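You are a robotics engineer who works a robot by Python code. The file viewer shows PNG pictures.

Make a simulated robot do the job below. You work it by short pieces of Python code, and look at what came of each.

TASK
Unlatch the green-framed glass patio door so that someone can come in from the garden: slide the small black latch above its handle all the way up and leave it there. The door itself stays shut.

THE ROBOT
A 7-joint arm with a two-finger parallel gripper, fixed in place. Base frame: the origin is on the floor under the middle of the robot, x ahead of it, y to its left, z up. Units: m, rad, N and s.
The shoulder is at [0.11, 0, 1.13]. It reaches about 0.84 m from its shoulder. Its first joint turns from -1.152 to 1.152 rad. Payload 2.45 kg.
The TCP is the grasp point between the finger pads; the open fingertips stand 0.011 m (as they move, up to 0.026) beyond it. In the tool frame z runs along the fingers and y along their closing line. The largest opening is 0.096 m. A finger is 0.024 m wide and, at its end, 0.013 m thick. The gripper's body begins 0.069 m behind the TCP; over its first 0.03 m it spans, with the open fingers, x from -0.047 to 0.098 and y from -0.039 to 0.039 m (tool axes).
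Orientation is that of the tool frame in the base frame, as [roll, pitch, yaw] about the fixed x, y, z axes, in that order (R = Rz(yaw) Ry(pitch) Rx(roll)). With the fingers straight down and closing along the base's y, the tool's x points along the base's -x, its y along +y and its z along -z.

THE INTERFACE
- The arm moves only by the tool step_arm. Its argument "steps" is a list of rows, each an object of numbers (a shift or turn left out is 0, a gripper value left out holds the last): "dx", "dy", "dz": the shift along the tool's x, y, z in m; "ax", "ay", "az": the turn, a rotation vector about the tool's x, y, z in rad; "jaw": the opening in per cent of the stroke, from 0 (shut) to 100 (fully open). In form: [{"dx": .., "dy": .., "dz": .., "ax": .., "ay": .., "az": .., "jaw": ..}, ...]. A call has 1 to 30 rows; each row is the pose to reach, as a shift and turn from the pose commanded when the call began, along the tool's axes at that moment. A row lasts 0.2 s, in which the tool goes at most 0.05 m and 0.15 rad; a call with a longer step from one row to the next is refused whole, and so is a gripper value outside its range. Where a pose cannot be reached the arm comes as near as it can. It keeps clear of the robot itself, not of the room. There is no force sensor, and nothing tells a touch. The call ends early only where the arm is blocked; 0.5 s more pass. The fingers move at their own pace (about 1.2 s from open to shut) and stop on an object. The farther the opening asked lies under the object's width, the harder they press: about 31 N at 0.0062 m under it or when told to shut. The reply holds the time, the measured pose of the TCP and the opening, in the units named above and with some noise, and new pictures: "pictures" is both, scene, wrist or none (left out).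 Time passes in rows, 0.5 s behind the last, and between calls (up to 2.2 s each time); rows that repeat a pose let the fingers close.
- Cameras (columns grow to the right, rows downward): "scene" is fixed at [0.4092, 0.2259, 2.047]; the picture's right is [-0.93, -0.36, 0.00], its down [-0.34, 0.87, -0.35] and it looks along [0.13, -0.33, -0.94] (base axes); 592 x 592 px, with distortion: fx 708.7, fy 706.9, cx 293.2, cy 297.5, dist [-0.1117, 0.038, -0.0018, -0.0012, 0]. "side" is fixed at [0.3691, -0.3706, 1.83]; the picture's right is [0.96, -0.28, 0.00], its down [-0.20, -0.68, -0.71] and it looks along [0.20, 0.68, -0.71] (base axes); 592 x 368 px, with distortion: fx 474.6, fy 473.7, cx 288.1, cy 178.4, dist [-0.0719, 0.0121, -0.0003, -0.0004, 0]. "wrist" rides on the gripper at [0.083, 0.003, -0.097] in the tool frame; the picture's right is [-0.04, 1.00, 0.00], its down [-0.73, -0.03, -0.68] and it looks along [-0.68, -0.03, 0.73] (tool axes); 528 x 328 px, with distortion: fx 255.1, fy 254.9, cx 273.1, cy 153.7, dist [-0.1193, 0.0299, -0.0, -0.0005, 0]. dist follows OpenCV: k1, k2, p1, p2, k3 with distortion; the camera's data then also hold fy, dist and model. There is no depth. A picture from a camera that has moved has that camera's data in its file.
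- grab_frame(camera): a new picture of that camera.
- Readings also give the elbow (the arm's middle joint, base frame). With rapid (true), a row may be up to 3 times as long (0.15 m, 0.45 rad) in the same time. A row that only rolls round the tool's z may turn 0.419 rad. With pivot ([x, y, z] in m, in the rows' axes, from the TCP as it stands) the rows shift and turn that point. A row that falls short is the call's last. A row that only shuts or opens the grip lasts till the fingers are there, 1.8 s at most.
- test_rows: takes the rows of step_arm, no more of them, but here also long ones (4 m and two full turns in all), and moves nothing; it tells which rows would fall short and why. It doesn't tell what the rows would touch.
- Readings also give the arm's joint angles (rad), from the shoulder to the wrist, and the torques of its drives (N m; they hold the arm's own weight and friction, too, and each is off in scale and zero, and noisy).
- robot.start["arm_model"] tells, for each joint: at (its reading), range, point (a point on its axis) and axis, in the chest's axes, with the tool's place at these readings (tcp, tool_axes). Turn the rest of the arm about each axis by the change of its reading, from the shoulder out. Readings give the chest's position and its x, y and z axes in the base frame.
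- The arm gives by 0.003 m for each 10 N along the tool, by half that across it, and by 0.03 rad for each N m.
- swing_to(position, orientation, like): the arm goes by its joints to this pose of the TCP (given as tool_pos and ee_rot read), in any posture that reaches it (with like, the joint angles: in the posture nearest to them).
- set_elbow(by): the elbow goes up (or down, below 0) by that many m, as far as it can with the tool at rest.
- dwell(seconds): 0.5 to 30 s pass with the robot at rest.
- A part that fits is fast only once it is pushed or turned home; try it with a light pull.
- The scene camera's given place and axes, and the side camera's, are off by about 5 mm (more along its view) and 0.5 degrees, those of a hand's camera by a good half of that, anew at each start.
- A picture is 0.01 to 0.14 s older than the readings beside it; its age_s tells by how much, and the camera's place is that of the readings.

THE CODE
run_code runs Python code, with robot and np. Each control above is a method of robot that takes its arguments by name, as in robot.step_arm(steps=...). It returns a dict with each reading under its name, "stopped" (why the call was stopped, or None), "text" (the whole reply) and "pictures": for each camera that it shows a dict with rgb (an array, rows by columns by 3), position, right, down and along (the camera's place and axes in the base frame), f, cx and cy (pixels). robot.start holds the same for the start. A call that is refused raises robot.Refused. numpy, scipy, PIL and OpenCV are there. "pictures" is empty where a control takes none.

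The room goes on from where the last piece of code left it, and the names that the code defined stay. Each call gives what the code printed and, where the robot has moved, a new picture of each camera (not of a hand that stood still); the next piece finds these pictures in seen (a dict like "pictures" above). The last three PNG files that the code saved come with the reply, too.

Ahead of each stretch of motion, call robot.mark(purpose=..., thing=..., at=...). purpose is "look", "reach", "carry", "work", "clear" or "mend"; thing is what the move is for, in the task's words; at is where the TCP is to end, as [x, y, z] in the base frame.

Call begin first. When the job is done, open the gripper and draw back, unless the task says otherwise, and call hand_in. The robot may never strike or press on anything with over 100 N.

Request:
begin()

```text
The code runs in /workdir/runs/start0.
t: 0.0
tool_pos: [0.268, 0.2531, 1.3585]
ee_rot: [-3.142, -0.002, -3.141]
gripper_width: 0.0959
joint angles: [-0.86, -0.007, 0.15, 1.253, 0.002, 1.897, 1.012]
joint torques: [0.16, -4.98, 0.13, -6.15, 0.05, -0.03, 0.03]
elbow: [0.1224, 0.0228, 1.453]
chest position: [0.1094, -0.0004, 1.1304]
chest axes: [[1.0, -0.0002, 0.0], [0.0002, 1.0, 0.0], [0.0, 0.0, 1.0]]
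at 0 s; pictures: scene, wrist, side
```

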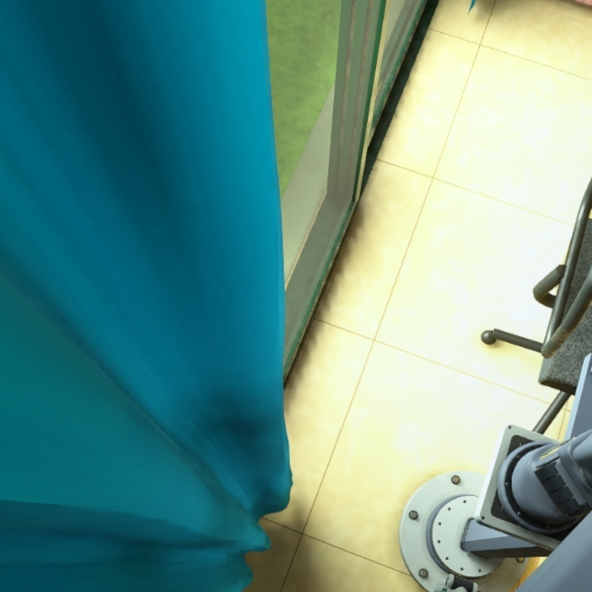

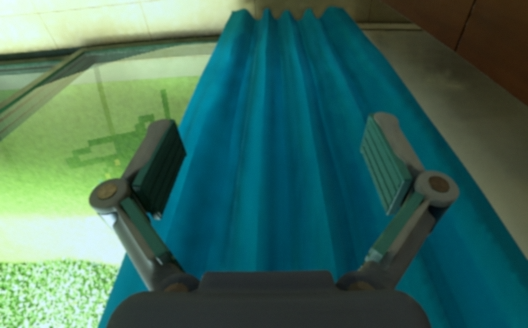

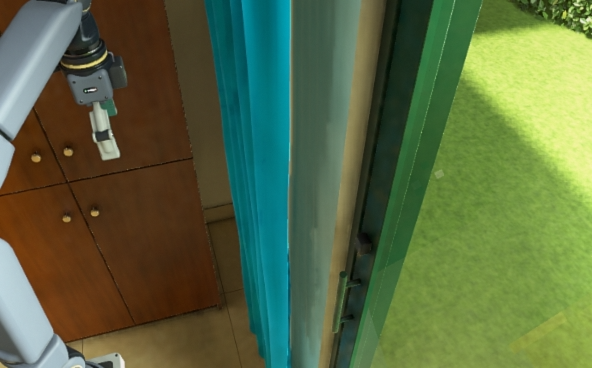

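```python
from PIL import Image
import cv2, json
s=robot.start
print(s.keys())
print(s['text'])
print(s['arm_model'])
for k,p in s['pictures'].items():
    print(k,{a:b for a,b in p.items() if a!='rgb'})
im=Image.fromarray(s['pictures']['side']['rgb'])
im.crop((300,190,420,368)).resize((720,1068),Image.BICUBIC).save('a.png')
im.resize((1480,920),Image.BICUBIC).save('b.png')
Image.fromarray(s['pictures']['scene']['rgb']).resize((1184,1184),Image.BICUBIC).save('c.png')
```

```text
dict_keys(['stopped', 'text', 't', 'tool_pos', 'ee_rot', 'gripper_width', 'joint angles', 'joint torques', 'elbow', 'chest position', 'chest axes', 'pictures', 'arm_model'])
t: 0.0
tool_pos: [0.268, 0.2531, 1.3585]
ee_rot: [-3.142, -0.002, -3.141]
gripper_width: 0.0959
joint angles: [-0.86, -0.007, 0.15, 1.253, 0.002, 1.897, 1.012]
joint torques: [0.16, -4.98, 0.13, -6.15, 0.05, -0.03, 0.03]
elbow: [0.1224, 0.0228, 1.453]
chest position: [0.1094, -0.0004, 1.1304]
chest axes: [[1.0, -0.0002, 0.0], [0.0002, 1.0, 0.0], [0.0, 0.0, 1.0]]
{'at': [-0.86027, -0.0075, 0.1508, 1.2528, 0.00122, 1.8963, 1.01159], 'range': [[-1.11701, 1.11701], [-1.46608, 2.05949], [-2.56563, 2.56563], [0.03491, 2.56563], [-2.86234, 2.86234], [-2.00713, 2.00713], [-3.00197, 3.00197]], 'point': [[0.0, 0.0, -0.116], [0.0, 0.0, 0.0], [-0.0005, -0.0006, 0.0967], [0.0132, 0.0217, 0.3226], [0.0563, 0.0907, 0.3794], [0.1581, 0.2532, 0.4441], [0.1581, 0.2532, 0.3791]], 'axis': [[0.0, 0.0, -1.0], [-0.758, 0.6523, 0.0], [-0.0049, -0.0057, 1.0], [-0.8474, 0.531, -0.0011], [0.5028, 0.8031, 0.3198], [-0.8475, 0.5307, -0.0001], [0.0, -0.0001, -1.0]], 'slides': [False, False, False, False, False, False, False], 'tcp': [0.1581, 0.2532, 0.2275], 'tool_axes': [[-1.0, 0.0002, 0.0], [0.0002, 1.0, -0.0001], [0.0, -0.0001, -1.0]]}
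scene {'position': array([0.4092, 0.2259, 2.047 ]), 'right': array([-0.9325, -0.3611,  0.    ]), 'down': array([-0.3376,  0.872 , -0.3544]), 'along': array([ 0.128 , -0.3305, -0.9351]), 'f': 708.7, 'cx': 293.2, 'cy': 297.5, 'fy': 706.9, 'dist': array([-0.1117,  0.038 , -0.0018, -0.0012,  0.    ]), 'model': 'radial', 'age_s': 0.079}
wrist {'position': array([0.1853, 0.2572, 1.4543]), 'right': array([ 4.070e-02,  9.992e-01, -7.000e-04]), 'down': array([ 0.7333, -0.0294,  0.6792]), 'along': array([ 0.6786, -0.028 , -0.7339]), 'f': 255.1, 'cx': 273.1, 'cy': 153.7, 'fy': 254.9, 'dist': array([-0.1193,  0.0299, -0.    , -0.0005,  0.    ]), 'model': 'radial', 'age_s': 0.027}
side {'position': array([ 0.3691, -0.3706,  1.83  ]), 'right': array([ 0.9588, -0.2839,  0.    ]), 'down': array([-0.201 , -0.6788, -0.7063]), 'along': array([ 0.2005,  0.6772, -0.7079]), 'f': 474.6, 'cx': 288.1, 'cy': 178.4, 'fy': 473.7, 'dist': array([-0.0719,  0.0121, -0.0003, -0.0004,  0.    ]), 'model': 'radial', 'age_s': 0.07}
at 0 s; pictures: a.png, b.png, c.png
```

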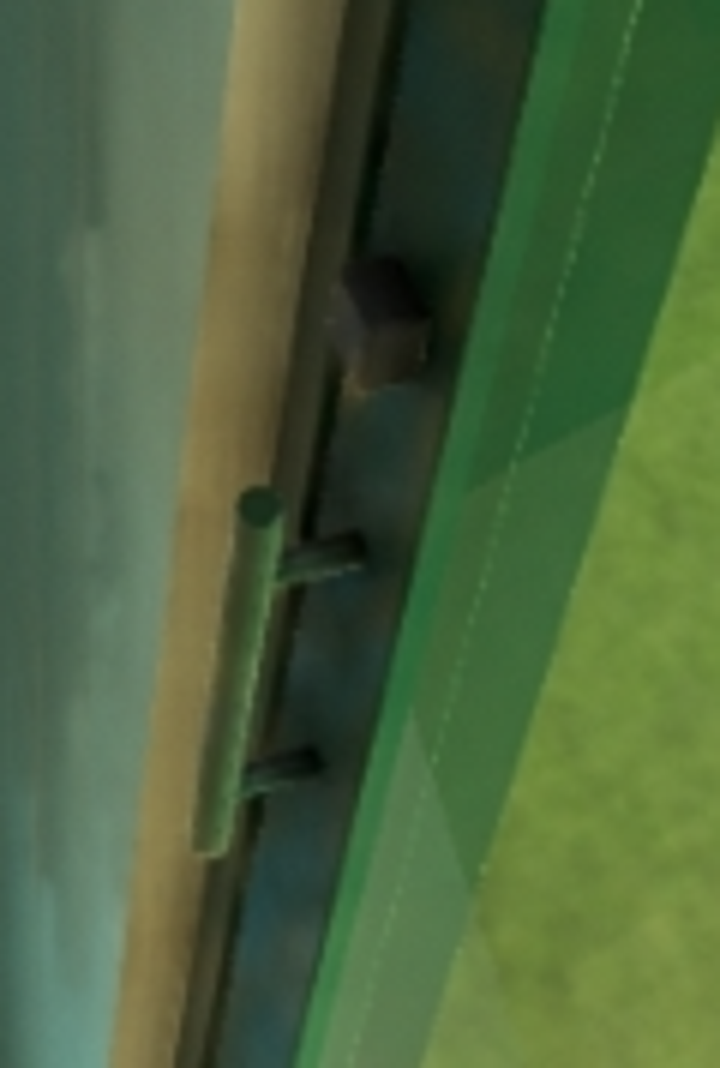

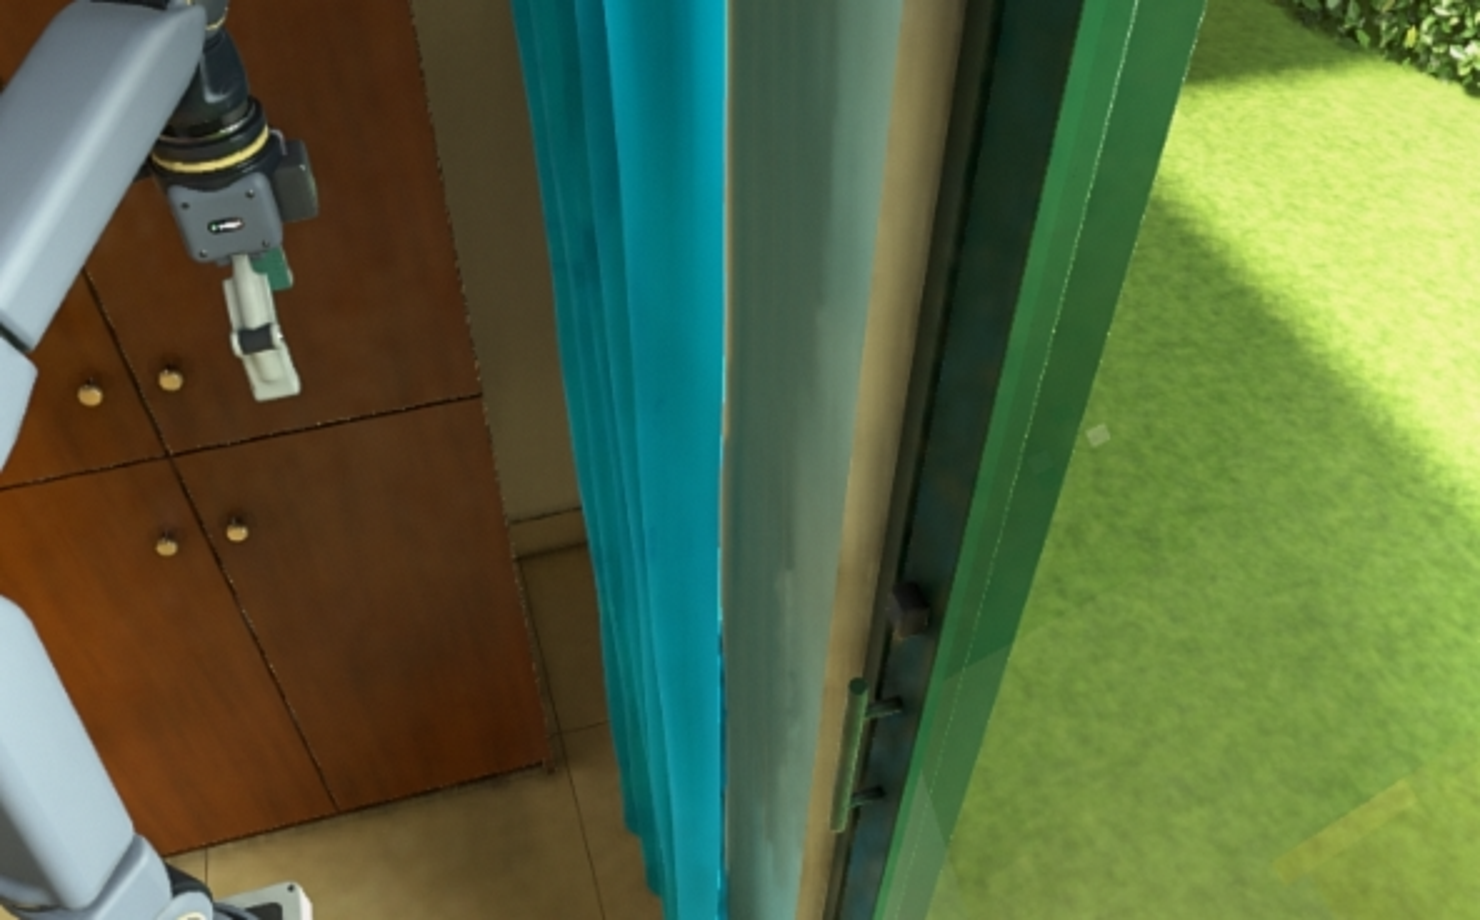

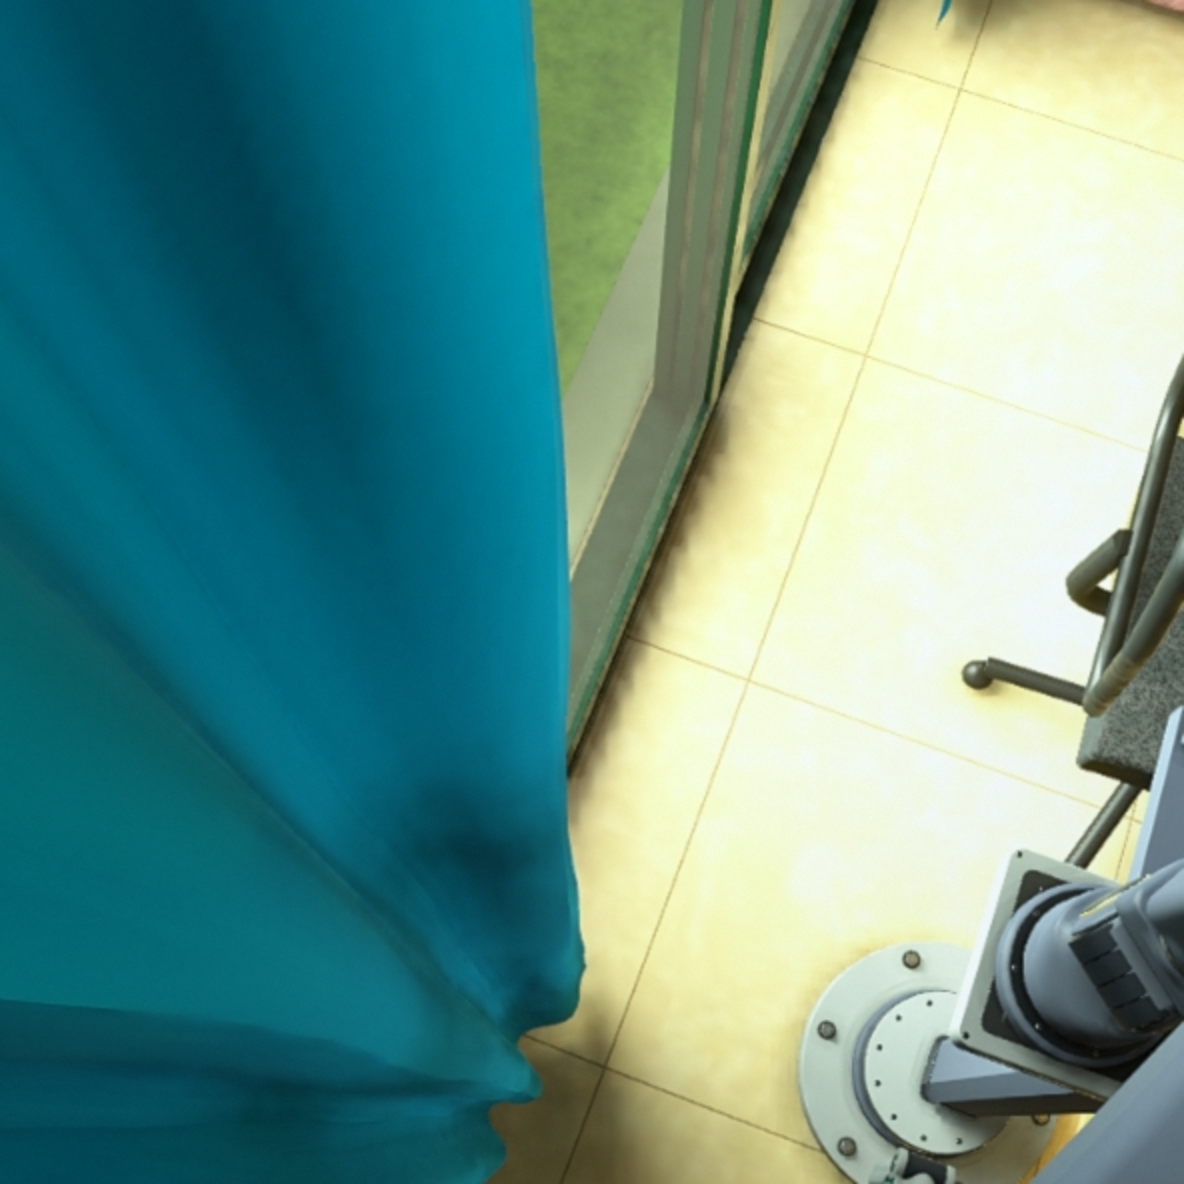

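```python
def ray(p,u,v):
    K=np.array([[p['f'],0,p['cx']],[0,p.get('fy',p['f']),p['cy']],[0,0,1]])
    q=cv2.undistortPointsIter(np.array([[[u,v]]],float),K,np.array(p['dist'],float),None,None,(cv2.TERM_CRITERIA_COUNT|cv2.TERM_CRITERIA_EPS,100,1e-9))[0,0]
    d=q[0]*np.array(p['right'])+q[1]*np.array(p['down'])+np.array(p['along'])
    return np.array(p['position']),d/np.linalg.norm(d)
def hit(p,u,v,ax,val):
    o,d=ray(p,u,v); return o+d*(val-o[ax])/d[ax]
def proj(p,X):
    X=np.atleast_2d(X)-np.array(p['position'])
    c=np.stack([X@p['right'],X@p['down'],X@p['along']],1)
    K=np.array([[p['f'],0,p['cx']],[0,p.get('fy',p['f']),p['cy']],[0,0,1]])
    return cv2.projectPoints(c,np.zeros(3),np.zeros(3),K,np.array(p['dist'],float))[0][:,0]
P0=s['pictures']
sc,sd,wr=P0['scene'],P0['side'],P0['wrist']
np.set_printoptions(precision=4,suppress=True)
for uv in [(285,389),(313,318),(358,208),(376,159),(430,29),(438,0),(354,201),(327,196),(285,288),(290,480),(265,545),(250,585)]:
    print(uv,hit(sc,*uv,2,0))
print('wrist')
for uv in [(0,60),(80,47),(218,35),(235,10),(265,8),(340,8),(355,25),(420,28),(0,73),(95,64),(210,55)]:
    print(uv,hit(wr,*uv,2,0))
for x in (0.5,0.55,0.6,0.65):
    print(x,[hit(sd,*uv,0,x) for uv in [(364,244),(360,282),(353,317),(343,274)]])
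```

```text
(285, 389) [ 0.6074 -0.2188  0.    ]
(313, 318) [ 0.6087 -0.4568  0.    ]
(358, 208) [ 0.6054 -0.8647  0.    ]
(376, 159) [ 0.61   -1.0624  0.    ]
(430, 29) [ 0.6013 -1.6693  0.    ]
(438, 0) [ 0.6133 -1.8171  0.    ]
(354, 201) [ 0.6261 -0.8844  0.    ]
(327, 196) [ 0.7147 -0.8697  0.    ]
(285, 288) [ 0.7246 -0.5179  0.    ]
(290, 480) [0.4973 0.0231 0.    ]
(265, 545) [0.4969 0.2146 0.    ]
(250, 585) [0.4954 0.328  0.    ]
wrist
(0, 60) [ 0.6515 -1.494   0.    ]
(80, 47) [ 0.6189 -0.9107  0.    ]
(218, 35) [ 0.6204 -0.0671  0.    ]
(235, 10) [0.4957 0.0441 0.    ]
(265, 8) [0.4938 0.2018 0.    ]
(340, 8) [0.5041 0.5945 0.    ]
(355, 25) [0.5922 0.6869 0.    ]
(420, 28) [0.6063 1.061  0.    ]
(0, 73) [ 0.7338 -1.565   0.    ]
(95, 64) [ 0.7305 -0.8671  0.    ]
(210, 55) [ 0.7319 -0.1336  0.    ]
0.5 [array([ 0.5   , -0.1552,  1.5068]), array([ 0.5   , -0.1608,  1.4563]), array([ 0.5   , -0.161 ,  1.3913]), array([ 0.5   , -0.126 ,  1.4192])]
0.55 [array([ 0.55  , -0.0729,  1.3833]), array([ 0.55  , -0.0806,  1.3135]), array([ 0.55  , -0.0809,  1.2238]), array([ 0.55  , -0.0326,  1.2622])]
0.6 [array([0.6   , 0.0094, 1.2599]), array([ 0.6   , -0.0005,  1.1708]), array([ 0.6   , -0.0008,  1.0562]), array([0.6   , 0.0608, 1.1053])]
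0.65 [array([0.65  , 0.0917, 1.1364]), array([0.65  , 0.0797, 1.0281]), array([0.65  , 0.0793, 0.8887]), array([0.65  , 0.1543, 0.9484])]
at 0 s; pictures: none, as the robot has not moved
```

```python
for nm,p,uvs in [('side',sd,[(290,0),(289,180),(289,300),(288,367)]),('scene',sc,[(266,0),(273,100),(279,200),(284,300),(284,400),(291,480)]),('wrist',wr,[(231,18),(200,80),(180,125),(125,258),(100,325)])]:
    for uv in uvs:
        o,d=ray(p,*uv)
        print(nm,uv,'az slope dy/dx',d[1]/d[0],[hit(p,*uv,0,x) for x in (0.5,0.53,0.56)])
Image.fromarray(wr['rgb']).resize((1584,984),Image.BICUBIC).save('a.png')
```

```text
side (290, 0) az slope dy/dx 3.325996756403434 [array([0.5   , 0.0648, 1.6253]), array([0.53  , 0.1646, 1.5784]), array([0.56  , 0.2643, 1.5315])]
side (289, 180) az slope dy/dx 3.34443156550304 [array([0.5   , 0.0672, 1.3689]), array([0.53  , 0.1675, 1.2632]), array([0.56  , 0.2679, 1.1575])]
side (289, 300) az slope dy/dx 3.3324817540444385 [array([0.5   , 0.0656, 1.0558]), array([0.53  , 0.1656, 0.8784]), array([0.56  , 0.2656, 0.7009])]
side (288, 367) az slope dy/dx 3.382207387861228 [array([0.5   , 0.0721, 0.7418]), array([0.53  , 0.1736, 0.4924]), array([0.56  , 0.2751, 0.243 ])]
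scene (266, 0) az slope dy/dx -2.2340863702235705 [array([0.5   , 0.023 , 1.8166]), array([ 0.53  , -0.044 ,  1.7405]), array([ 0.56  , -0.111 ,  1.6644])]
scene (273, 100) az slope dy/dx -2.2649511327054457 [array([0.5   , 0.0202, 1.7432]), array([ 0.53  , -0.0477,  1.6428]), array([ 0.56  , -0.1157,  1.5425])]
scene (279, 200) az slope dy/dx -2.295143513557747 [array([0.5   , 0.0175, 1.6308]), array([ 0.53  , -0.0514,  1.4933]), array([ 0.56  , -0.1202,  1.3558])]
scene (284, 300) az slope dy/dx -2.3232732476646993 [array([0.5   , 0.0149, 1.4349]), array([ 0.53  , -0.0548,  1.2327]), array([ 0.56  , -0.1244,  1.0305])]
scene (284, 400) az slope dy/dx -2.186251895382955 [array([0.5   , 0.0274, 1.0626]), array([ 0.53  , -0.0382,  0.7374]), array([ 0.56  , -0.1038,  0.4122])]
scene (291, 480) az slope dy/dx -2.383479785497025 [array([ 0.5   ,  0.0095, -0.127 ]), array([ 0.53  , -0.062 , -0.8453]), array([ 0.56  , -0.1335, -1.5636])]
wrist (231, 18) az slope dy/dx -0.6855721887344394 [array([0.5   , 0.0415, 0.1448]), array([0.53  , 0.0209, 0.0199]), array([ 0.56  ,  0.0003, -0.1049])]
wrist (200, 80) az slope dy/dx -0.6908430986157535 [array([0.5   , 0.0398, 0.8019]), array([0.53  , 0.0191, 0.7397]), array([ 0.56  , -0.0017,  0.6775])]
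wrist (180, 125) az slope dy/dx -0.6824891983283975 [array([0.5   , 0.0424, 1.0137]), array([0.53  , 0.0219, 0.9716]), array([0.56  , 0.0015, 0.9296])]
wrist (125, 258) az slope dy/dx -0.6748902715743146 [array([0.5   , 0.0448, 1.3123]), array([0.53  , 0.0246, 1.2987]), array([0.56  , 0.0043, 1.2852])]
wrist (100, 325) az slope dy/dx -0.6694336424183138 [array([0.5   , 0.0465, 1.3939]), array([0.53  , 0.0264, 1.3881]), array([0.56  , 0.0064, 1.3823])]
at 0 s; pictures: a.png
```

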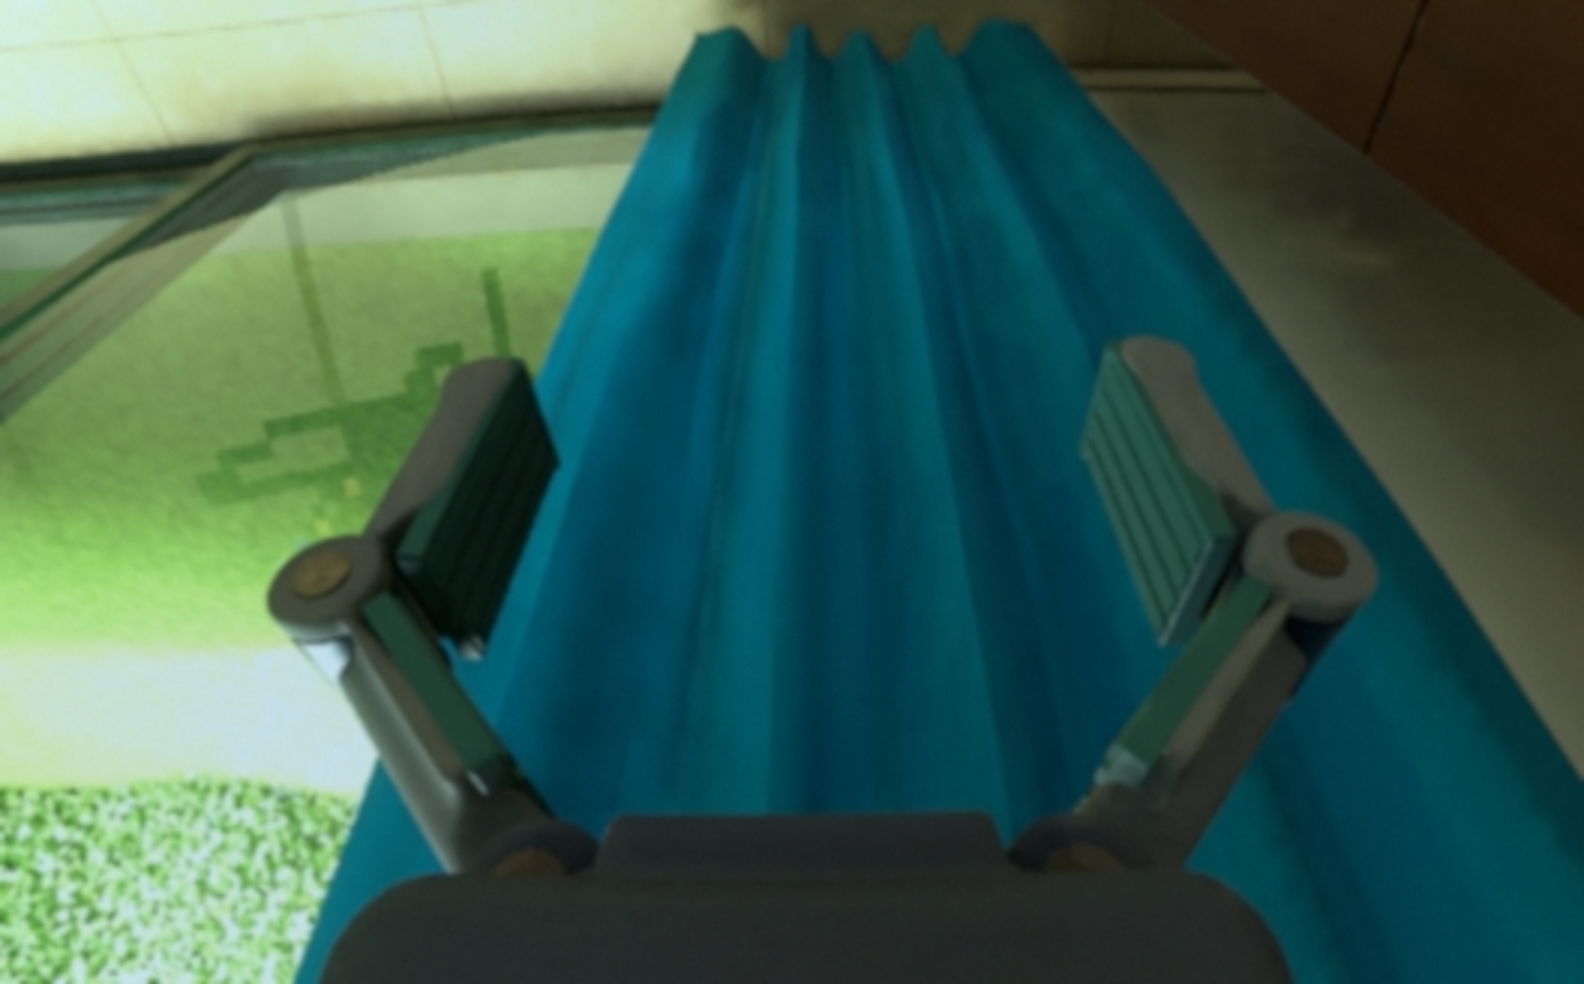

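```python
def avg(cam,n=8):
    fr=[robot.grab_frame(camera=cam)['pictures'][cam] for _ in range(n)]
    p=dict(fr[-1]); p['rgb']=np.mean([f['rgb'].astype(float) for f in fr],0)
    for k in ('position','right','down','along'): p[k]=np.mean([f[k] for f in fr],0)
    return p
def show(p,box,sc,name,gamma=0.6,gain=1.0,grid=10,pts=None):
    a=np.clip((p['rgb']/255.*gain),0,1)**gamma*255
    x0,y0,x1,y1=box
    c=cv2.resize(a[y0:y1,x0:x1].astype(np.float32),None,fx=sc,fy=sc,interpolation=cv2.INTER_CUBIC)
    c=np.ascontiguousarray(np.clip(c,0,255).astype(np.uint8))
    if grid:
        for u in range((x0//grid+1)*grid,x1,grid):
            X=int((u-x0+.5)*sc); cv2.line(c,(X,0),(X,8),(255,255,0),1); cv2.putText(c,str(u),(X-12,20),0,0.4,(255,255,0),1)
        for v in range((y0//grid+1)*grid,y1,grid):
            Y=int((v-y0+.5)*sc); cv2.line(c,(0,Y),(8,Y),(255,255,0),1); cv2.putText(c,str(v),(10,Y+4),0,0.4,(255,255,0),1)
    if pts is not None:
        for u,v in pts: cv2.circle(c,(int((u-x0+.5)*sc),int((v-y0+.5)*sc)),3,(255,0,0),1)
    Image.fromarray(c).save(name)
sd0=avg('side',12)
show(sd0,(325,205,395,300),12,'a.png',gamma=0.7,gain=2.2)
from scipy.spatial.transform import Rotation as Rot
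AM=s['arm_model']; CH=np.array([0.11,0,1.13])
def fk(q):
    R=np.eye(3); t=np.zeros(3); pts=[]
    for i in range(7):
        a=np.array(AM['axis'][i]);a=a/np.linalg.norm(a);p=np.array(AM['point'][i])
        pts.append(R@p+t+CH)
        Ri=Rot.from_rotvec(a*(q[i]-AM['at'][i])).as_matrix()
        t=R@(p-Ri@p)+t; R=R@Ri
    return R@np.array(AM['tcp'])+t+CH, R@np.array(AM['tool_axes']).T, np.array(pts)
def ori(pitch,yaw):
    p,y=np.radians([pitch,yaw])
    z=np.array([np.cos(p)*np.cos(y),np.cos(p)*np.sin(y),-np.sin(p)]); yy=np.array([-np.sin(y),np.cos(y),0])
    return np.stack([np.cross(yy,z),yy,z],1)
from scipy.optimize import least_squares
lo,hi=np.array(AM['range']).T
def ik(P,R,q0):
    def f(q):
        p,r,_=fk(q); return np.r_[(p-P)*10,Rot.from_matrix(r@R.T).as_rotvec()*3,(q-q0)*0.02]
    r=least_squares(f,np.clip(q0,lo+1e-3,hi-1e-3),bounds=(lo,hi)); return r.x,np.abs(r.fun[:6]).max()
q0=np.array(AM['at'])
for P,pi,ya in [((0.45,-0.04,1.27),20,15),((0.47,-0.03,1.26),10,15),((0.47,-0.03,1.26),0,15),((0.6,0.01,1.25),0,15),((0.6,0.01,1.25),0,25),((0.6,0.01,1.25),10,10)]:
    q,e=ik(np.array(P),ori(pi,ya),q0); print(P,pi,ya,q,round(e,4),fk(q)[2][[3,5]].ravel())
```

```text
(0.45, -0.04, 1.27) 20 15 [-0.8063 -0.8397 -0.7468  2.413  -0.8366  0.2251  0.3182] 0.0006 [-0.0331 -0.1765  1.3604  0.2534 -0.0927  1.3442]
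(0.47, -0.03, 1.26) 10 15 [-0.7045 -0.648  -0.829   2.5223 -0.693  -0.2543  0.169 ] 0.0007 [-0.0136 -0.132   1.3984  0.264  -0.0852  1.2977]
(0.47, -0.03, 1.26) 0 15 [-0.8096 -0.6297 -0.9951  2.5656 -0.6556 -0.5126  0.0411] 0.069 [ 0.0044 -0.1448  1.3995  0.2685 -0.093   1.2694]
(0.6, 0.01, 1.25) 0 15 [-0.1836  0.1086 -0.3641  2.2854 -0.566  -0.9174  0.4114] 0.0007 [ 0.1716  0.0013  1.4477  0.3908 -0.046   1.2501]
(0.6, 0.01, 1.25) 0 25 [-0.0112  0.1627 -0.3046  2.2151 -0.8704 -1.0492  0.5989] 0.0005 [ 0.1885 -0.0075  1.4439  0.4037 -0.0815  1.2501]
(0.6, 0.01, 1.25) 10 10 [-0.2975  0.0127 -0.3963  2.2345 -0.5268 -0.5587  0.4147] 0.0006 [ 0.1416 -0.0016  1.4521  0.39   -0.027   1.2877]
at 0 s; pictures: a.png
```

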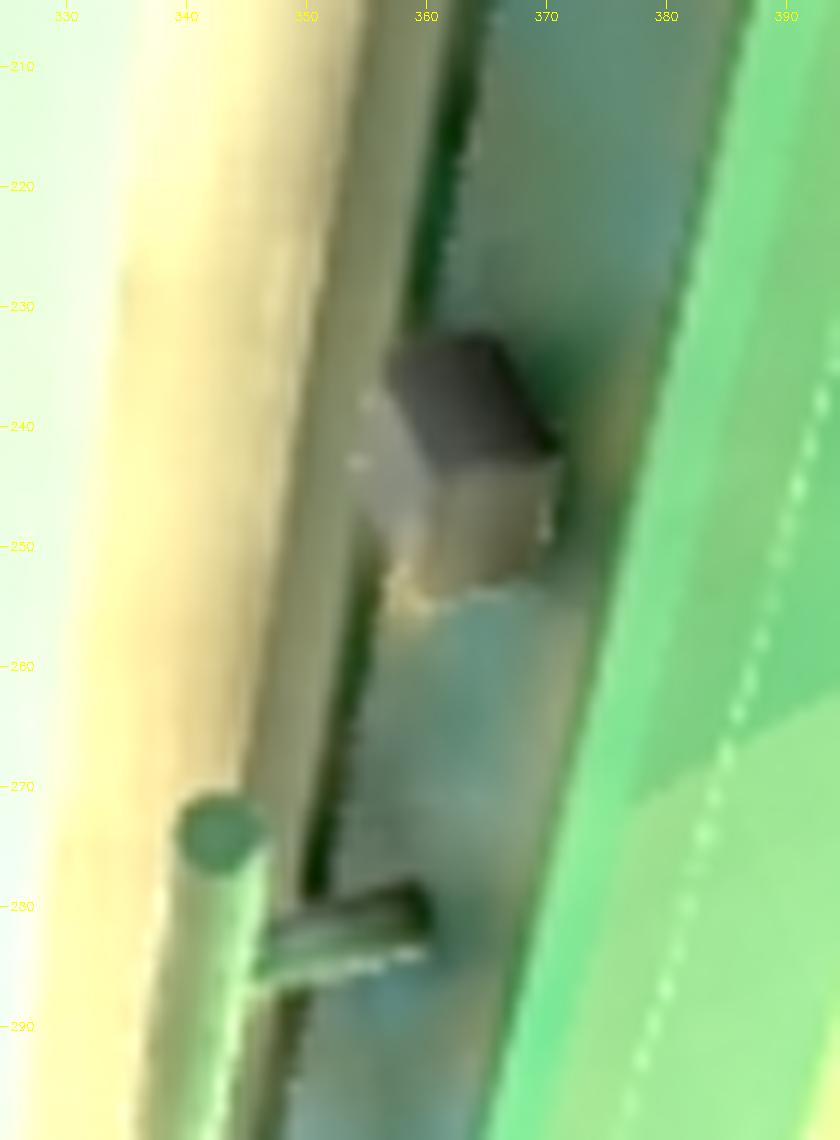

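```python
for xd in (0.60,0.61,0.62):
    A=hit(sd0,371.3,242,0,xd); B=hit(sd0,365,232,2,A[2]); C=hit(sd0,361,243.8,2,A[2]); D=hit(sd0,356.5,234,2,A[2]); E=hit(sd0,369.5,253,0,xd)
    po=hit(sd0,359,281,0,xd); ht=hit(sd0,342.8,274,1,po[1])
    print(xd,'\n',A,B,C,D,E,'\n post',po,'handle top',ht,'stile',hit(sd0,361,230,0,xd),hit(sd0,379,235,0,xd))
def pose(r): return np.array(r['tool_pos']),Rot.from_euler('xyz',r['ee_rot']).as_matrix()
def rows_for(Pc,Rc,path):
    out=[]
    for P,R,j in path:
        d=Rc.T@(np.array(P)-Pc); a=Rot.from_matrix(Rc.T@R).as_rotvec()
        r=dict(dx=d[0],dy=d[1],dz=d[2],ax=a[0],ay=a[1],az=a[2])
        if j is not None: r['jaw']=j
        out.append({k:float(v) for k,v in r.items()})
    return out
def ease(t): return t*t*(3-2*t)
Pc,Rc=pose(s); Rc=ori(90,0)
P1=np.array([0.475,-0.035,1.275]); R1=ori(18,18)
def bez(ps,t):
    ps=[np.array(p,float) for p in ps]
    while len(ps)>1: ps=[a*(1-t)+b*t for a,b in zip(ps[:-1],ps[1:])]
    return ps[0]
N=18; path=[]
for i in range(1,N+1):
    t=ease(i/N)
    P=bez([Pc,(0.36,0.12,1.33),(0.42,-0.04,1.29),P1],t)
    R=ori(90+(18-90)*t,18*t)
    path.append((P,R,100-50*t))
rows=rows_for(Pc,Rc,path)
q=q0
for P,R,j in path:
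    q,e=ik(P,R,q); print(P,q,round(e,3))
print(robot.test_rows(steps=rows)['text'])
```

```text
0.6 
 [ 0.6   -0.009  1.288] [0.5985 0.0104 1.288 ] [ 0.5846 -0.0078  1.288 ] [0.5852 0.0105 1.288 ] [ 0.6    -0.0103  1.2632] 
 post [0.6    0.0031 1.1684] handle top [0.5688 0.0031 1.2024] stile [0.6    0.0253 1.2744] [ 0.6    -0.0242  1.3227]
0.61 
 [0.61   0.0066 1.2645] [0.6084 0.0269 1.2645] [0.594  0.008  1.2645] [0.5946 0.027  1.2645] [0.61   0.0053 1.2386] 
 post [0.61   0.0193 1.1398] handle top [0.5774 0.0193 1.1752] stile [0.61   0.0424 1.2503] [ 0.61   -0.0092  1.3007]
0.62 
 [0.62   0.0223 1.2411] [0.6183 0.0434 1.2411] [0.6033 0.0237 1.2411] [0.6039 0.0436 1.2411] [0.62   0.0209 1.2141] 
 post [0.62   0.0355 1.1111] handle top [0.586  0.0355 1.1481] stile [0.62   0.0596 1.2262] [0.62   0.0058 1.2787]
[0.2705 0.2495 1.3577] [-0.8561 -0.0174  0.1464  1.2627 -0.0072  1.8901  0.9974] 0.0
[0.2774 0.2393 1.3555] [-0.8447 -0.0485  0.1327  1.3041 -0.0302  1.8609  0.9575] 0.0
[0.2879 0.2232 1.352 ] [-0.8285 -0.0971  0.1094  1.3688 -0.0649  1.8119  0.8971] 0.0
[0.3014 0.2018 1.3472] [-0.8105 -0.1603  0.0759  1.4527 -0.1079  1.7423  0.8223] 0.0
[0.3168 0.1762 1.3414] [-0.7931 -0.2347  0.0319  1.5507 -0.1564  1.6522  0.7391] 0.0
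[0.3336 0.1475 1.3347] [-0.7781 -0.3161 -0.0226  1.6573 -0.2082  1.5427  0.6531] 0.0
[0.3509 0.1171 1.3273] [-0.7668 -0.4002 -0.0872  1.7669 -0.2617  1.4165  0.5683] 0.0
[0.3684 0.0865 1.3195] [-0.7597 -0.4825 -0.1615  1.874  -0.3158  1.2772  0.4871] 0.0
[0.3854 0.0573 1.3117] [-0.7577 -0.559  -0.2446  1.9736 -0.3696  1.1289  0.4112] 0.0
[0.4016 0.0309 1.3042] [-0.7617 -0.6263 -0.3348  2.0623 -0.4221  0.9763  0.3417] 0.0
[0.4168 0.0086 1.2972] [-0.7725 -0.6822 -0.429   2.1383 -0.4724  0.824   0.2799] 0.0
[ 0.4307 -0.009   1.2911] [-0.7899 -0.7257 -0.5232  2.201  -0.5197  0.6765  0.2272] 0.0
[ 0.4432 -0.0215  1.2859] [-0.8122 -0.7567 -0.6123  2.2515 -0.5626  0.5376  0.1847] 0.0
[ 0.4539 -0.0294  1.2818] [-0.8366 -0.7757 -0.6919  2.2912 -0.5998  0.4111  0.1523] 0.0
[ 0.4627 -0.0335  1.2787] [-0.8599 -0.784  -0.7585  2.3213 -0.6294  0.3013  0.1291] 0.0
[ 0.4693 -0.0349  1.2766] [-0.8794 -0.7845 -0.8091  2.3427 -0.6505  0.2138  0.1138] 0.0
[ 0.4735 -0.0351  1.2754] [-0.8926 -0.7817 -0.8413  2.3557 -0.6628  0.156   0.105 ] 0.0
[ 0.475 -0.035  1.275] [-0.8975 -0.7801 -0.8527  2.3602 -0.6669  0.1352  0.1021] 0.0
every row is in reach
at 0 s; pictures: scene, wrist, side
```

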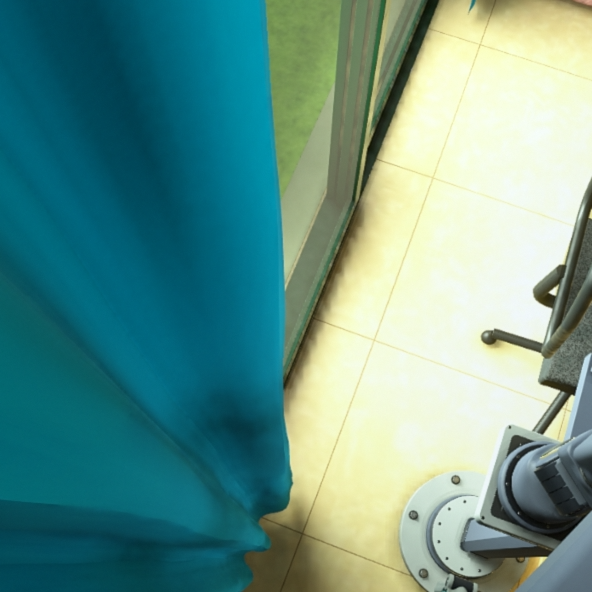

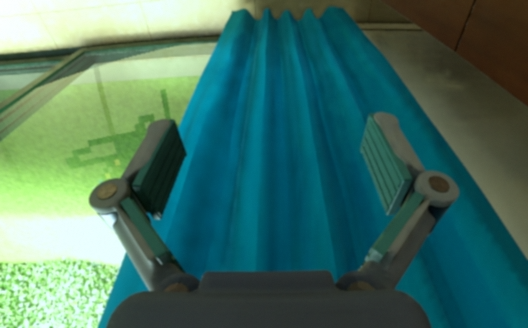

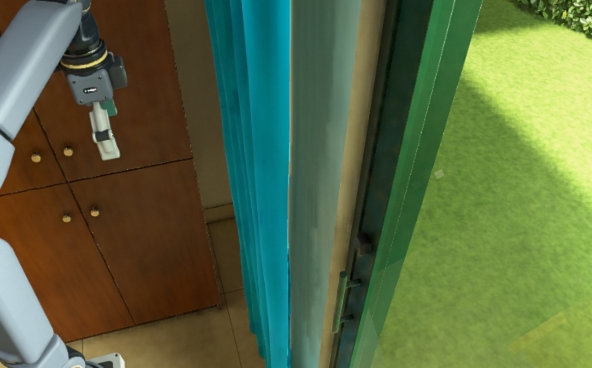

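```python
P1=np.array([0.475,-0.03,1.275]); R1=ori(15,21)
N=18; path=[]
for i in range(1,N+1):
    t=ease(i/N)
    P=bez([Pc,(0.36,0.12,1.33),(0.42,-0.04,1.29),P1],t)
    path.append((P,ori(90+(15-90)*t,21*t),100-55*t))
rows=rows_for(Pc,Rc,path)
tr=robot.test_rows(steps=rows)['text']; print(tr)
if 'every row' in tr:
    robot.mark(purpose='reach',thing='small black latch above the door handle',at=P1.tolist())
    r=robot.step_arm(steps=rows); print(r['text'])
    Pc,Rc=P1,R1
    w1=avg('wrist',8); sd1=avg('side',6)
    show(w1,(0,0,528,328),3,'a.png',gamma=0.7,gain=1.3,grid=20)
```

```text
every row is in reach
t: 4.2
tool_pos: [0.4739, -0.0297, 1.2728]
ee_rot: [3.133, 1.308, -2.785]
gripper_width: 0.0432
joint angles: [-0.934, -0.813, -0.902, 2.384, -0.464, 0.073, -0.155]
joint torques: [0.69, 0.65, 2.59, -6.67, 0.09, -1.72, 0.0]
elbow: [-0.0052, -0.1936, 1.3641]
joints allow a turn about the tool's z of: [4.887, -0.175]
chest position: [0.1094, -0.0004, 1.1304]
chest axes: [[1.0, 0.0, 0.0], [0.0, 1.0, 0.0], [0.0, 0.0, 1.0]]
at 4 s; pictures: scene, wrist, side, a.png
```

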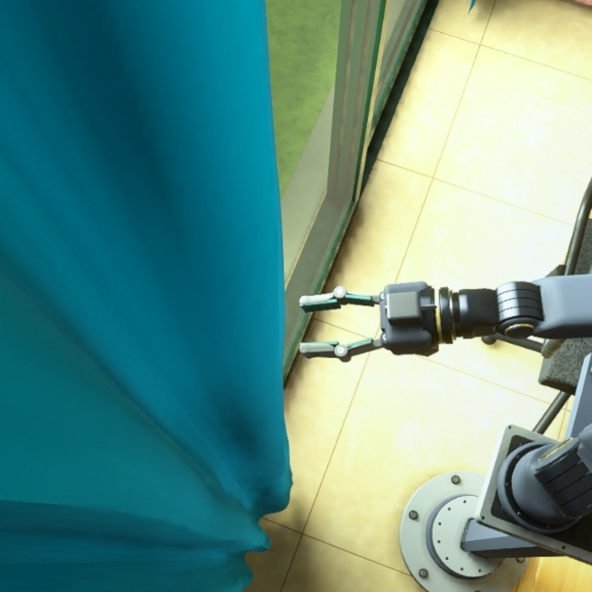

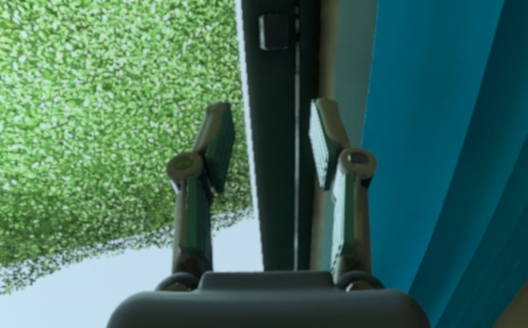

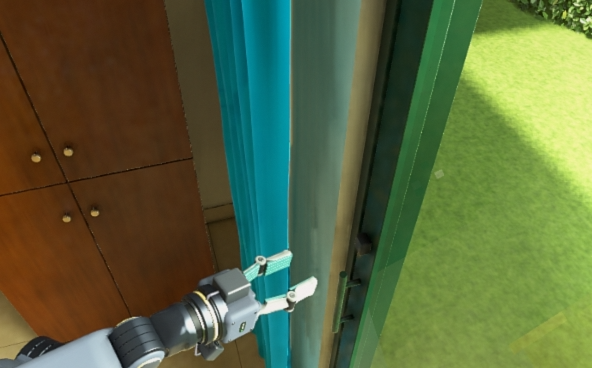

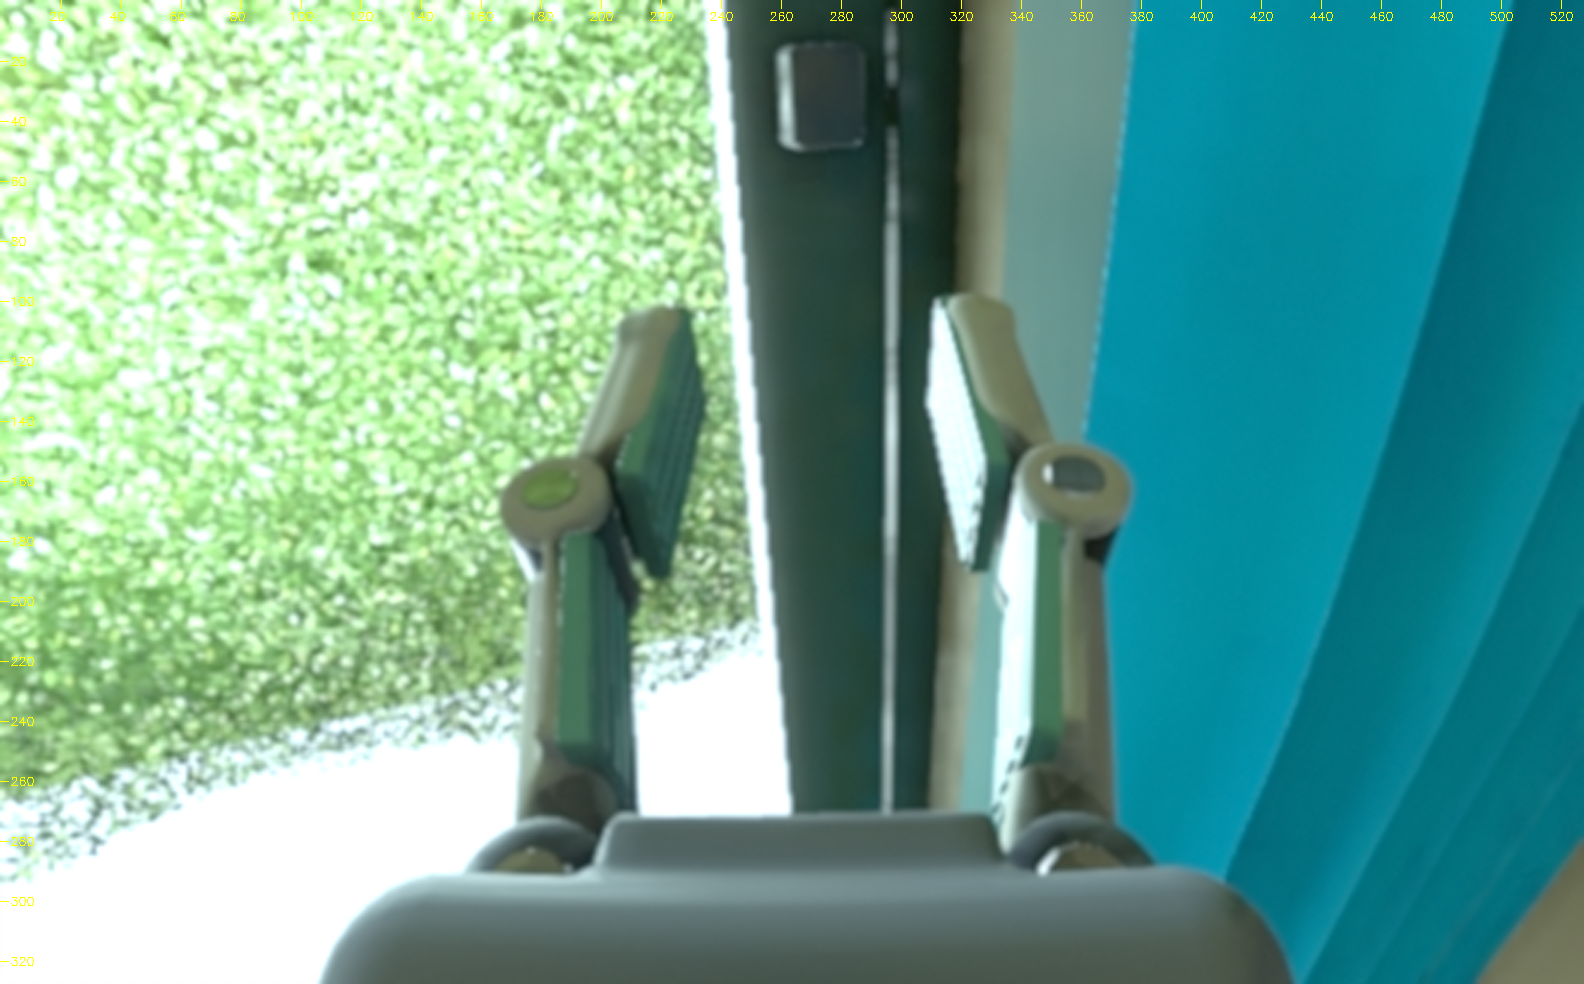

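```python
show(w1,(230,0,350,80),12,'a.png',gamma=0.7,gain=2.0,grid=10)
def tri(*rs):
    A=np.zeros((3,3));b=np.zeros(3)
    for o,d in rs:
        M=np.eye(3)-np.outer(d,d);A+=M;b+=M@o
    X=np.linalg.solve(A,b)
    return X,[round(float(np.linalg.norm(np.cross(X-o,d))),4) for o,d in rs]
print('top near front',tri(ray(w1,264.5,49.5),ray(sd0,361,243.8)))
print('top far front',tri(ray(w1,288,48),ray(sd0,356.5,234)))
print('top near back',tri(ray(w1,258.5,46),ray(sd0,371.3,242)))
print('bot near front',tri(ray(w1,263,14),ray(sd0,359.5,255.5)))
print('bot near back',tri(ray(w1,258,16),ray(sd0,369.5,253)))
for uv in [(378,0),(370,70),(362,140)]:
    o,d=ray(w1,*uv); print(uv,[hit(w1,*uv,0,x) for x in (0.48,0.49,0.5,0.52,0.55)])
print(w1['position'])
sc1=avg('scene',4)
show(sc1,(270,250,470,390),6,'b.png',gamma=1,grid=10,pts=proj(sc1,[P1+R1@np.array([a,b,c]) for a,b,c in [(0,0,0),(-.012,.0216,.02),(-.012,-.0216,.02),(0,0.039,-0.069),(0,-0.039,-0.069)]]))
show(sd1,(180,220,400,368),6,'c.png',gamma=0.8,grid=10,pts=proj(sd1,[P1+R1@np.array([a,b,c]) for a,b,c in [(0,0,0),(-.012,.0216,.02),(-.012,-.0216,.02),(0,0.039,-0.069),(0,-0.039,-0.069)]]))
```

```text
top near front (array([0.6034, 0.0154, 1.243 ]), [0.0062, 0.0062])
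top far front (array([0.6044, 0.0379, 1.2423]), [0.0043, 0.0043])
top near back (array([0.6208, 0.0152, 1.2408]), [0.0064, 0.0064])
bot near front (array([0.6042, 0.0156, 1.212 ]), [0.0059, 0.0059])
bot near back (array([0.6209, 0.0155, 1.2128]), [0.0054, 0.0054])
(378, 0) [array([0.48 , 0.03 , 1.208]), array([0.49  , 0.0386, 1.207 ]), array([0.5   , 0.0472, 1.2061]), array([0.52  , 0.0645, 1.2043]), array([0.55  , 0.0904, 1.2015])]
(370, 70) [array([0.48  , 0.0292, 1.2429]), array([0.49  , 0.0377, 1.2451]), array([0.5   , 0.0463, 1.2472]), array([0.52  , 0.0634, 1.2514]), array([0.55  , 0.0891, 1.2578])]
(362, 140) [array([0.48  , 0.0293, 1.2854]), array([0.49  , 0.0379, 1.2912]), array([0.5   , 0.0464, 1.2971]), array([0.52  , 0.0636, 1.3087]), array([0.55  , 0.0893, 1.3262])]
[ 0.365  -0.0692  1.2185]
at 4 s; pictures: a.png, b.png, c.png
```

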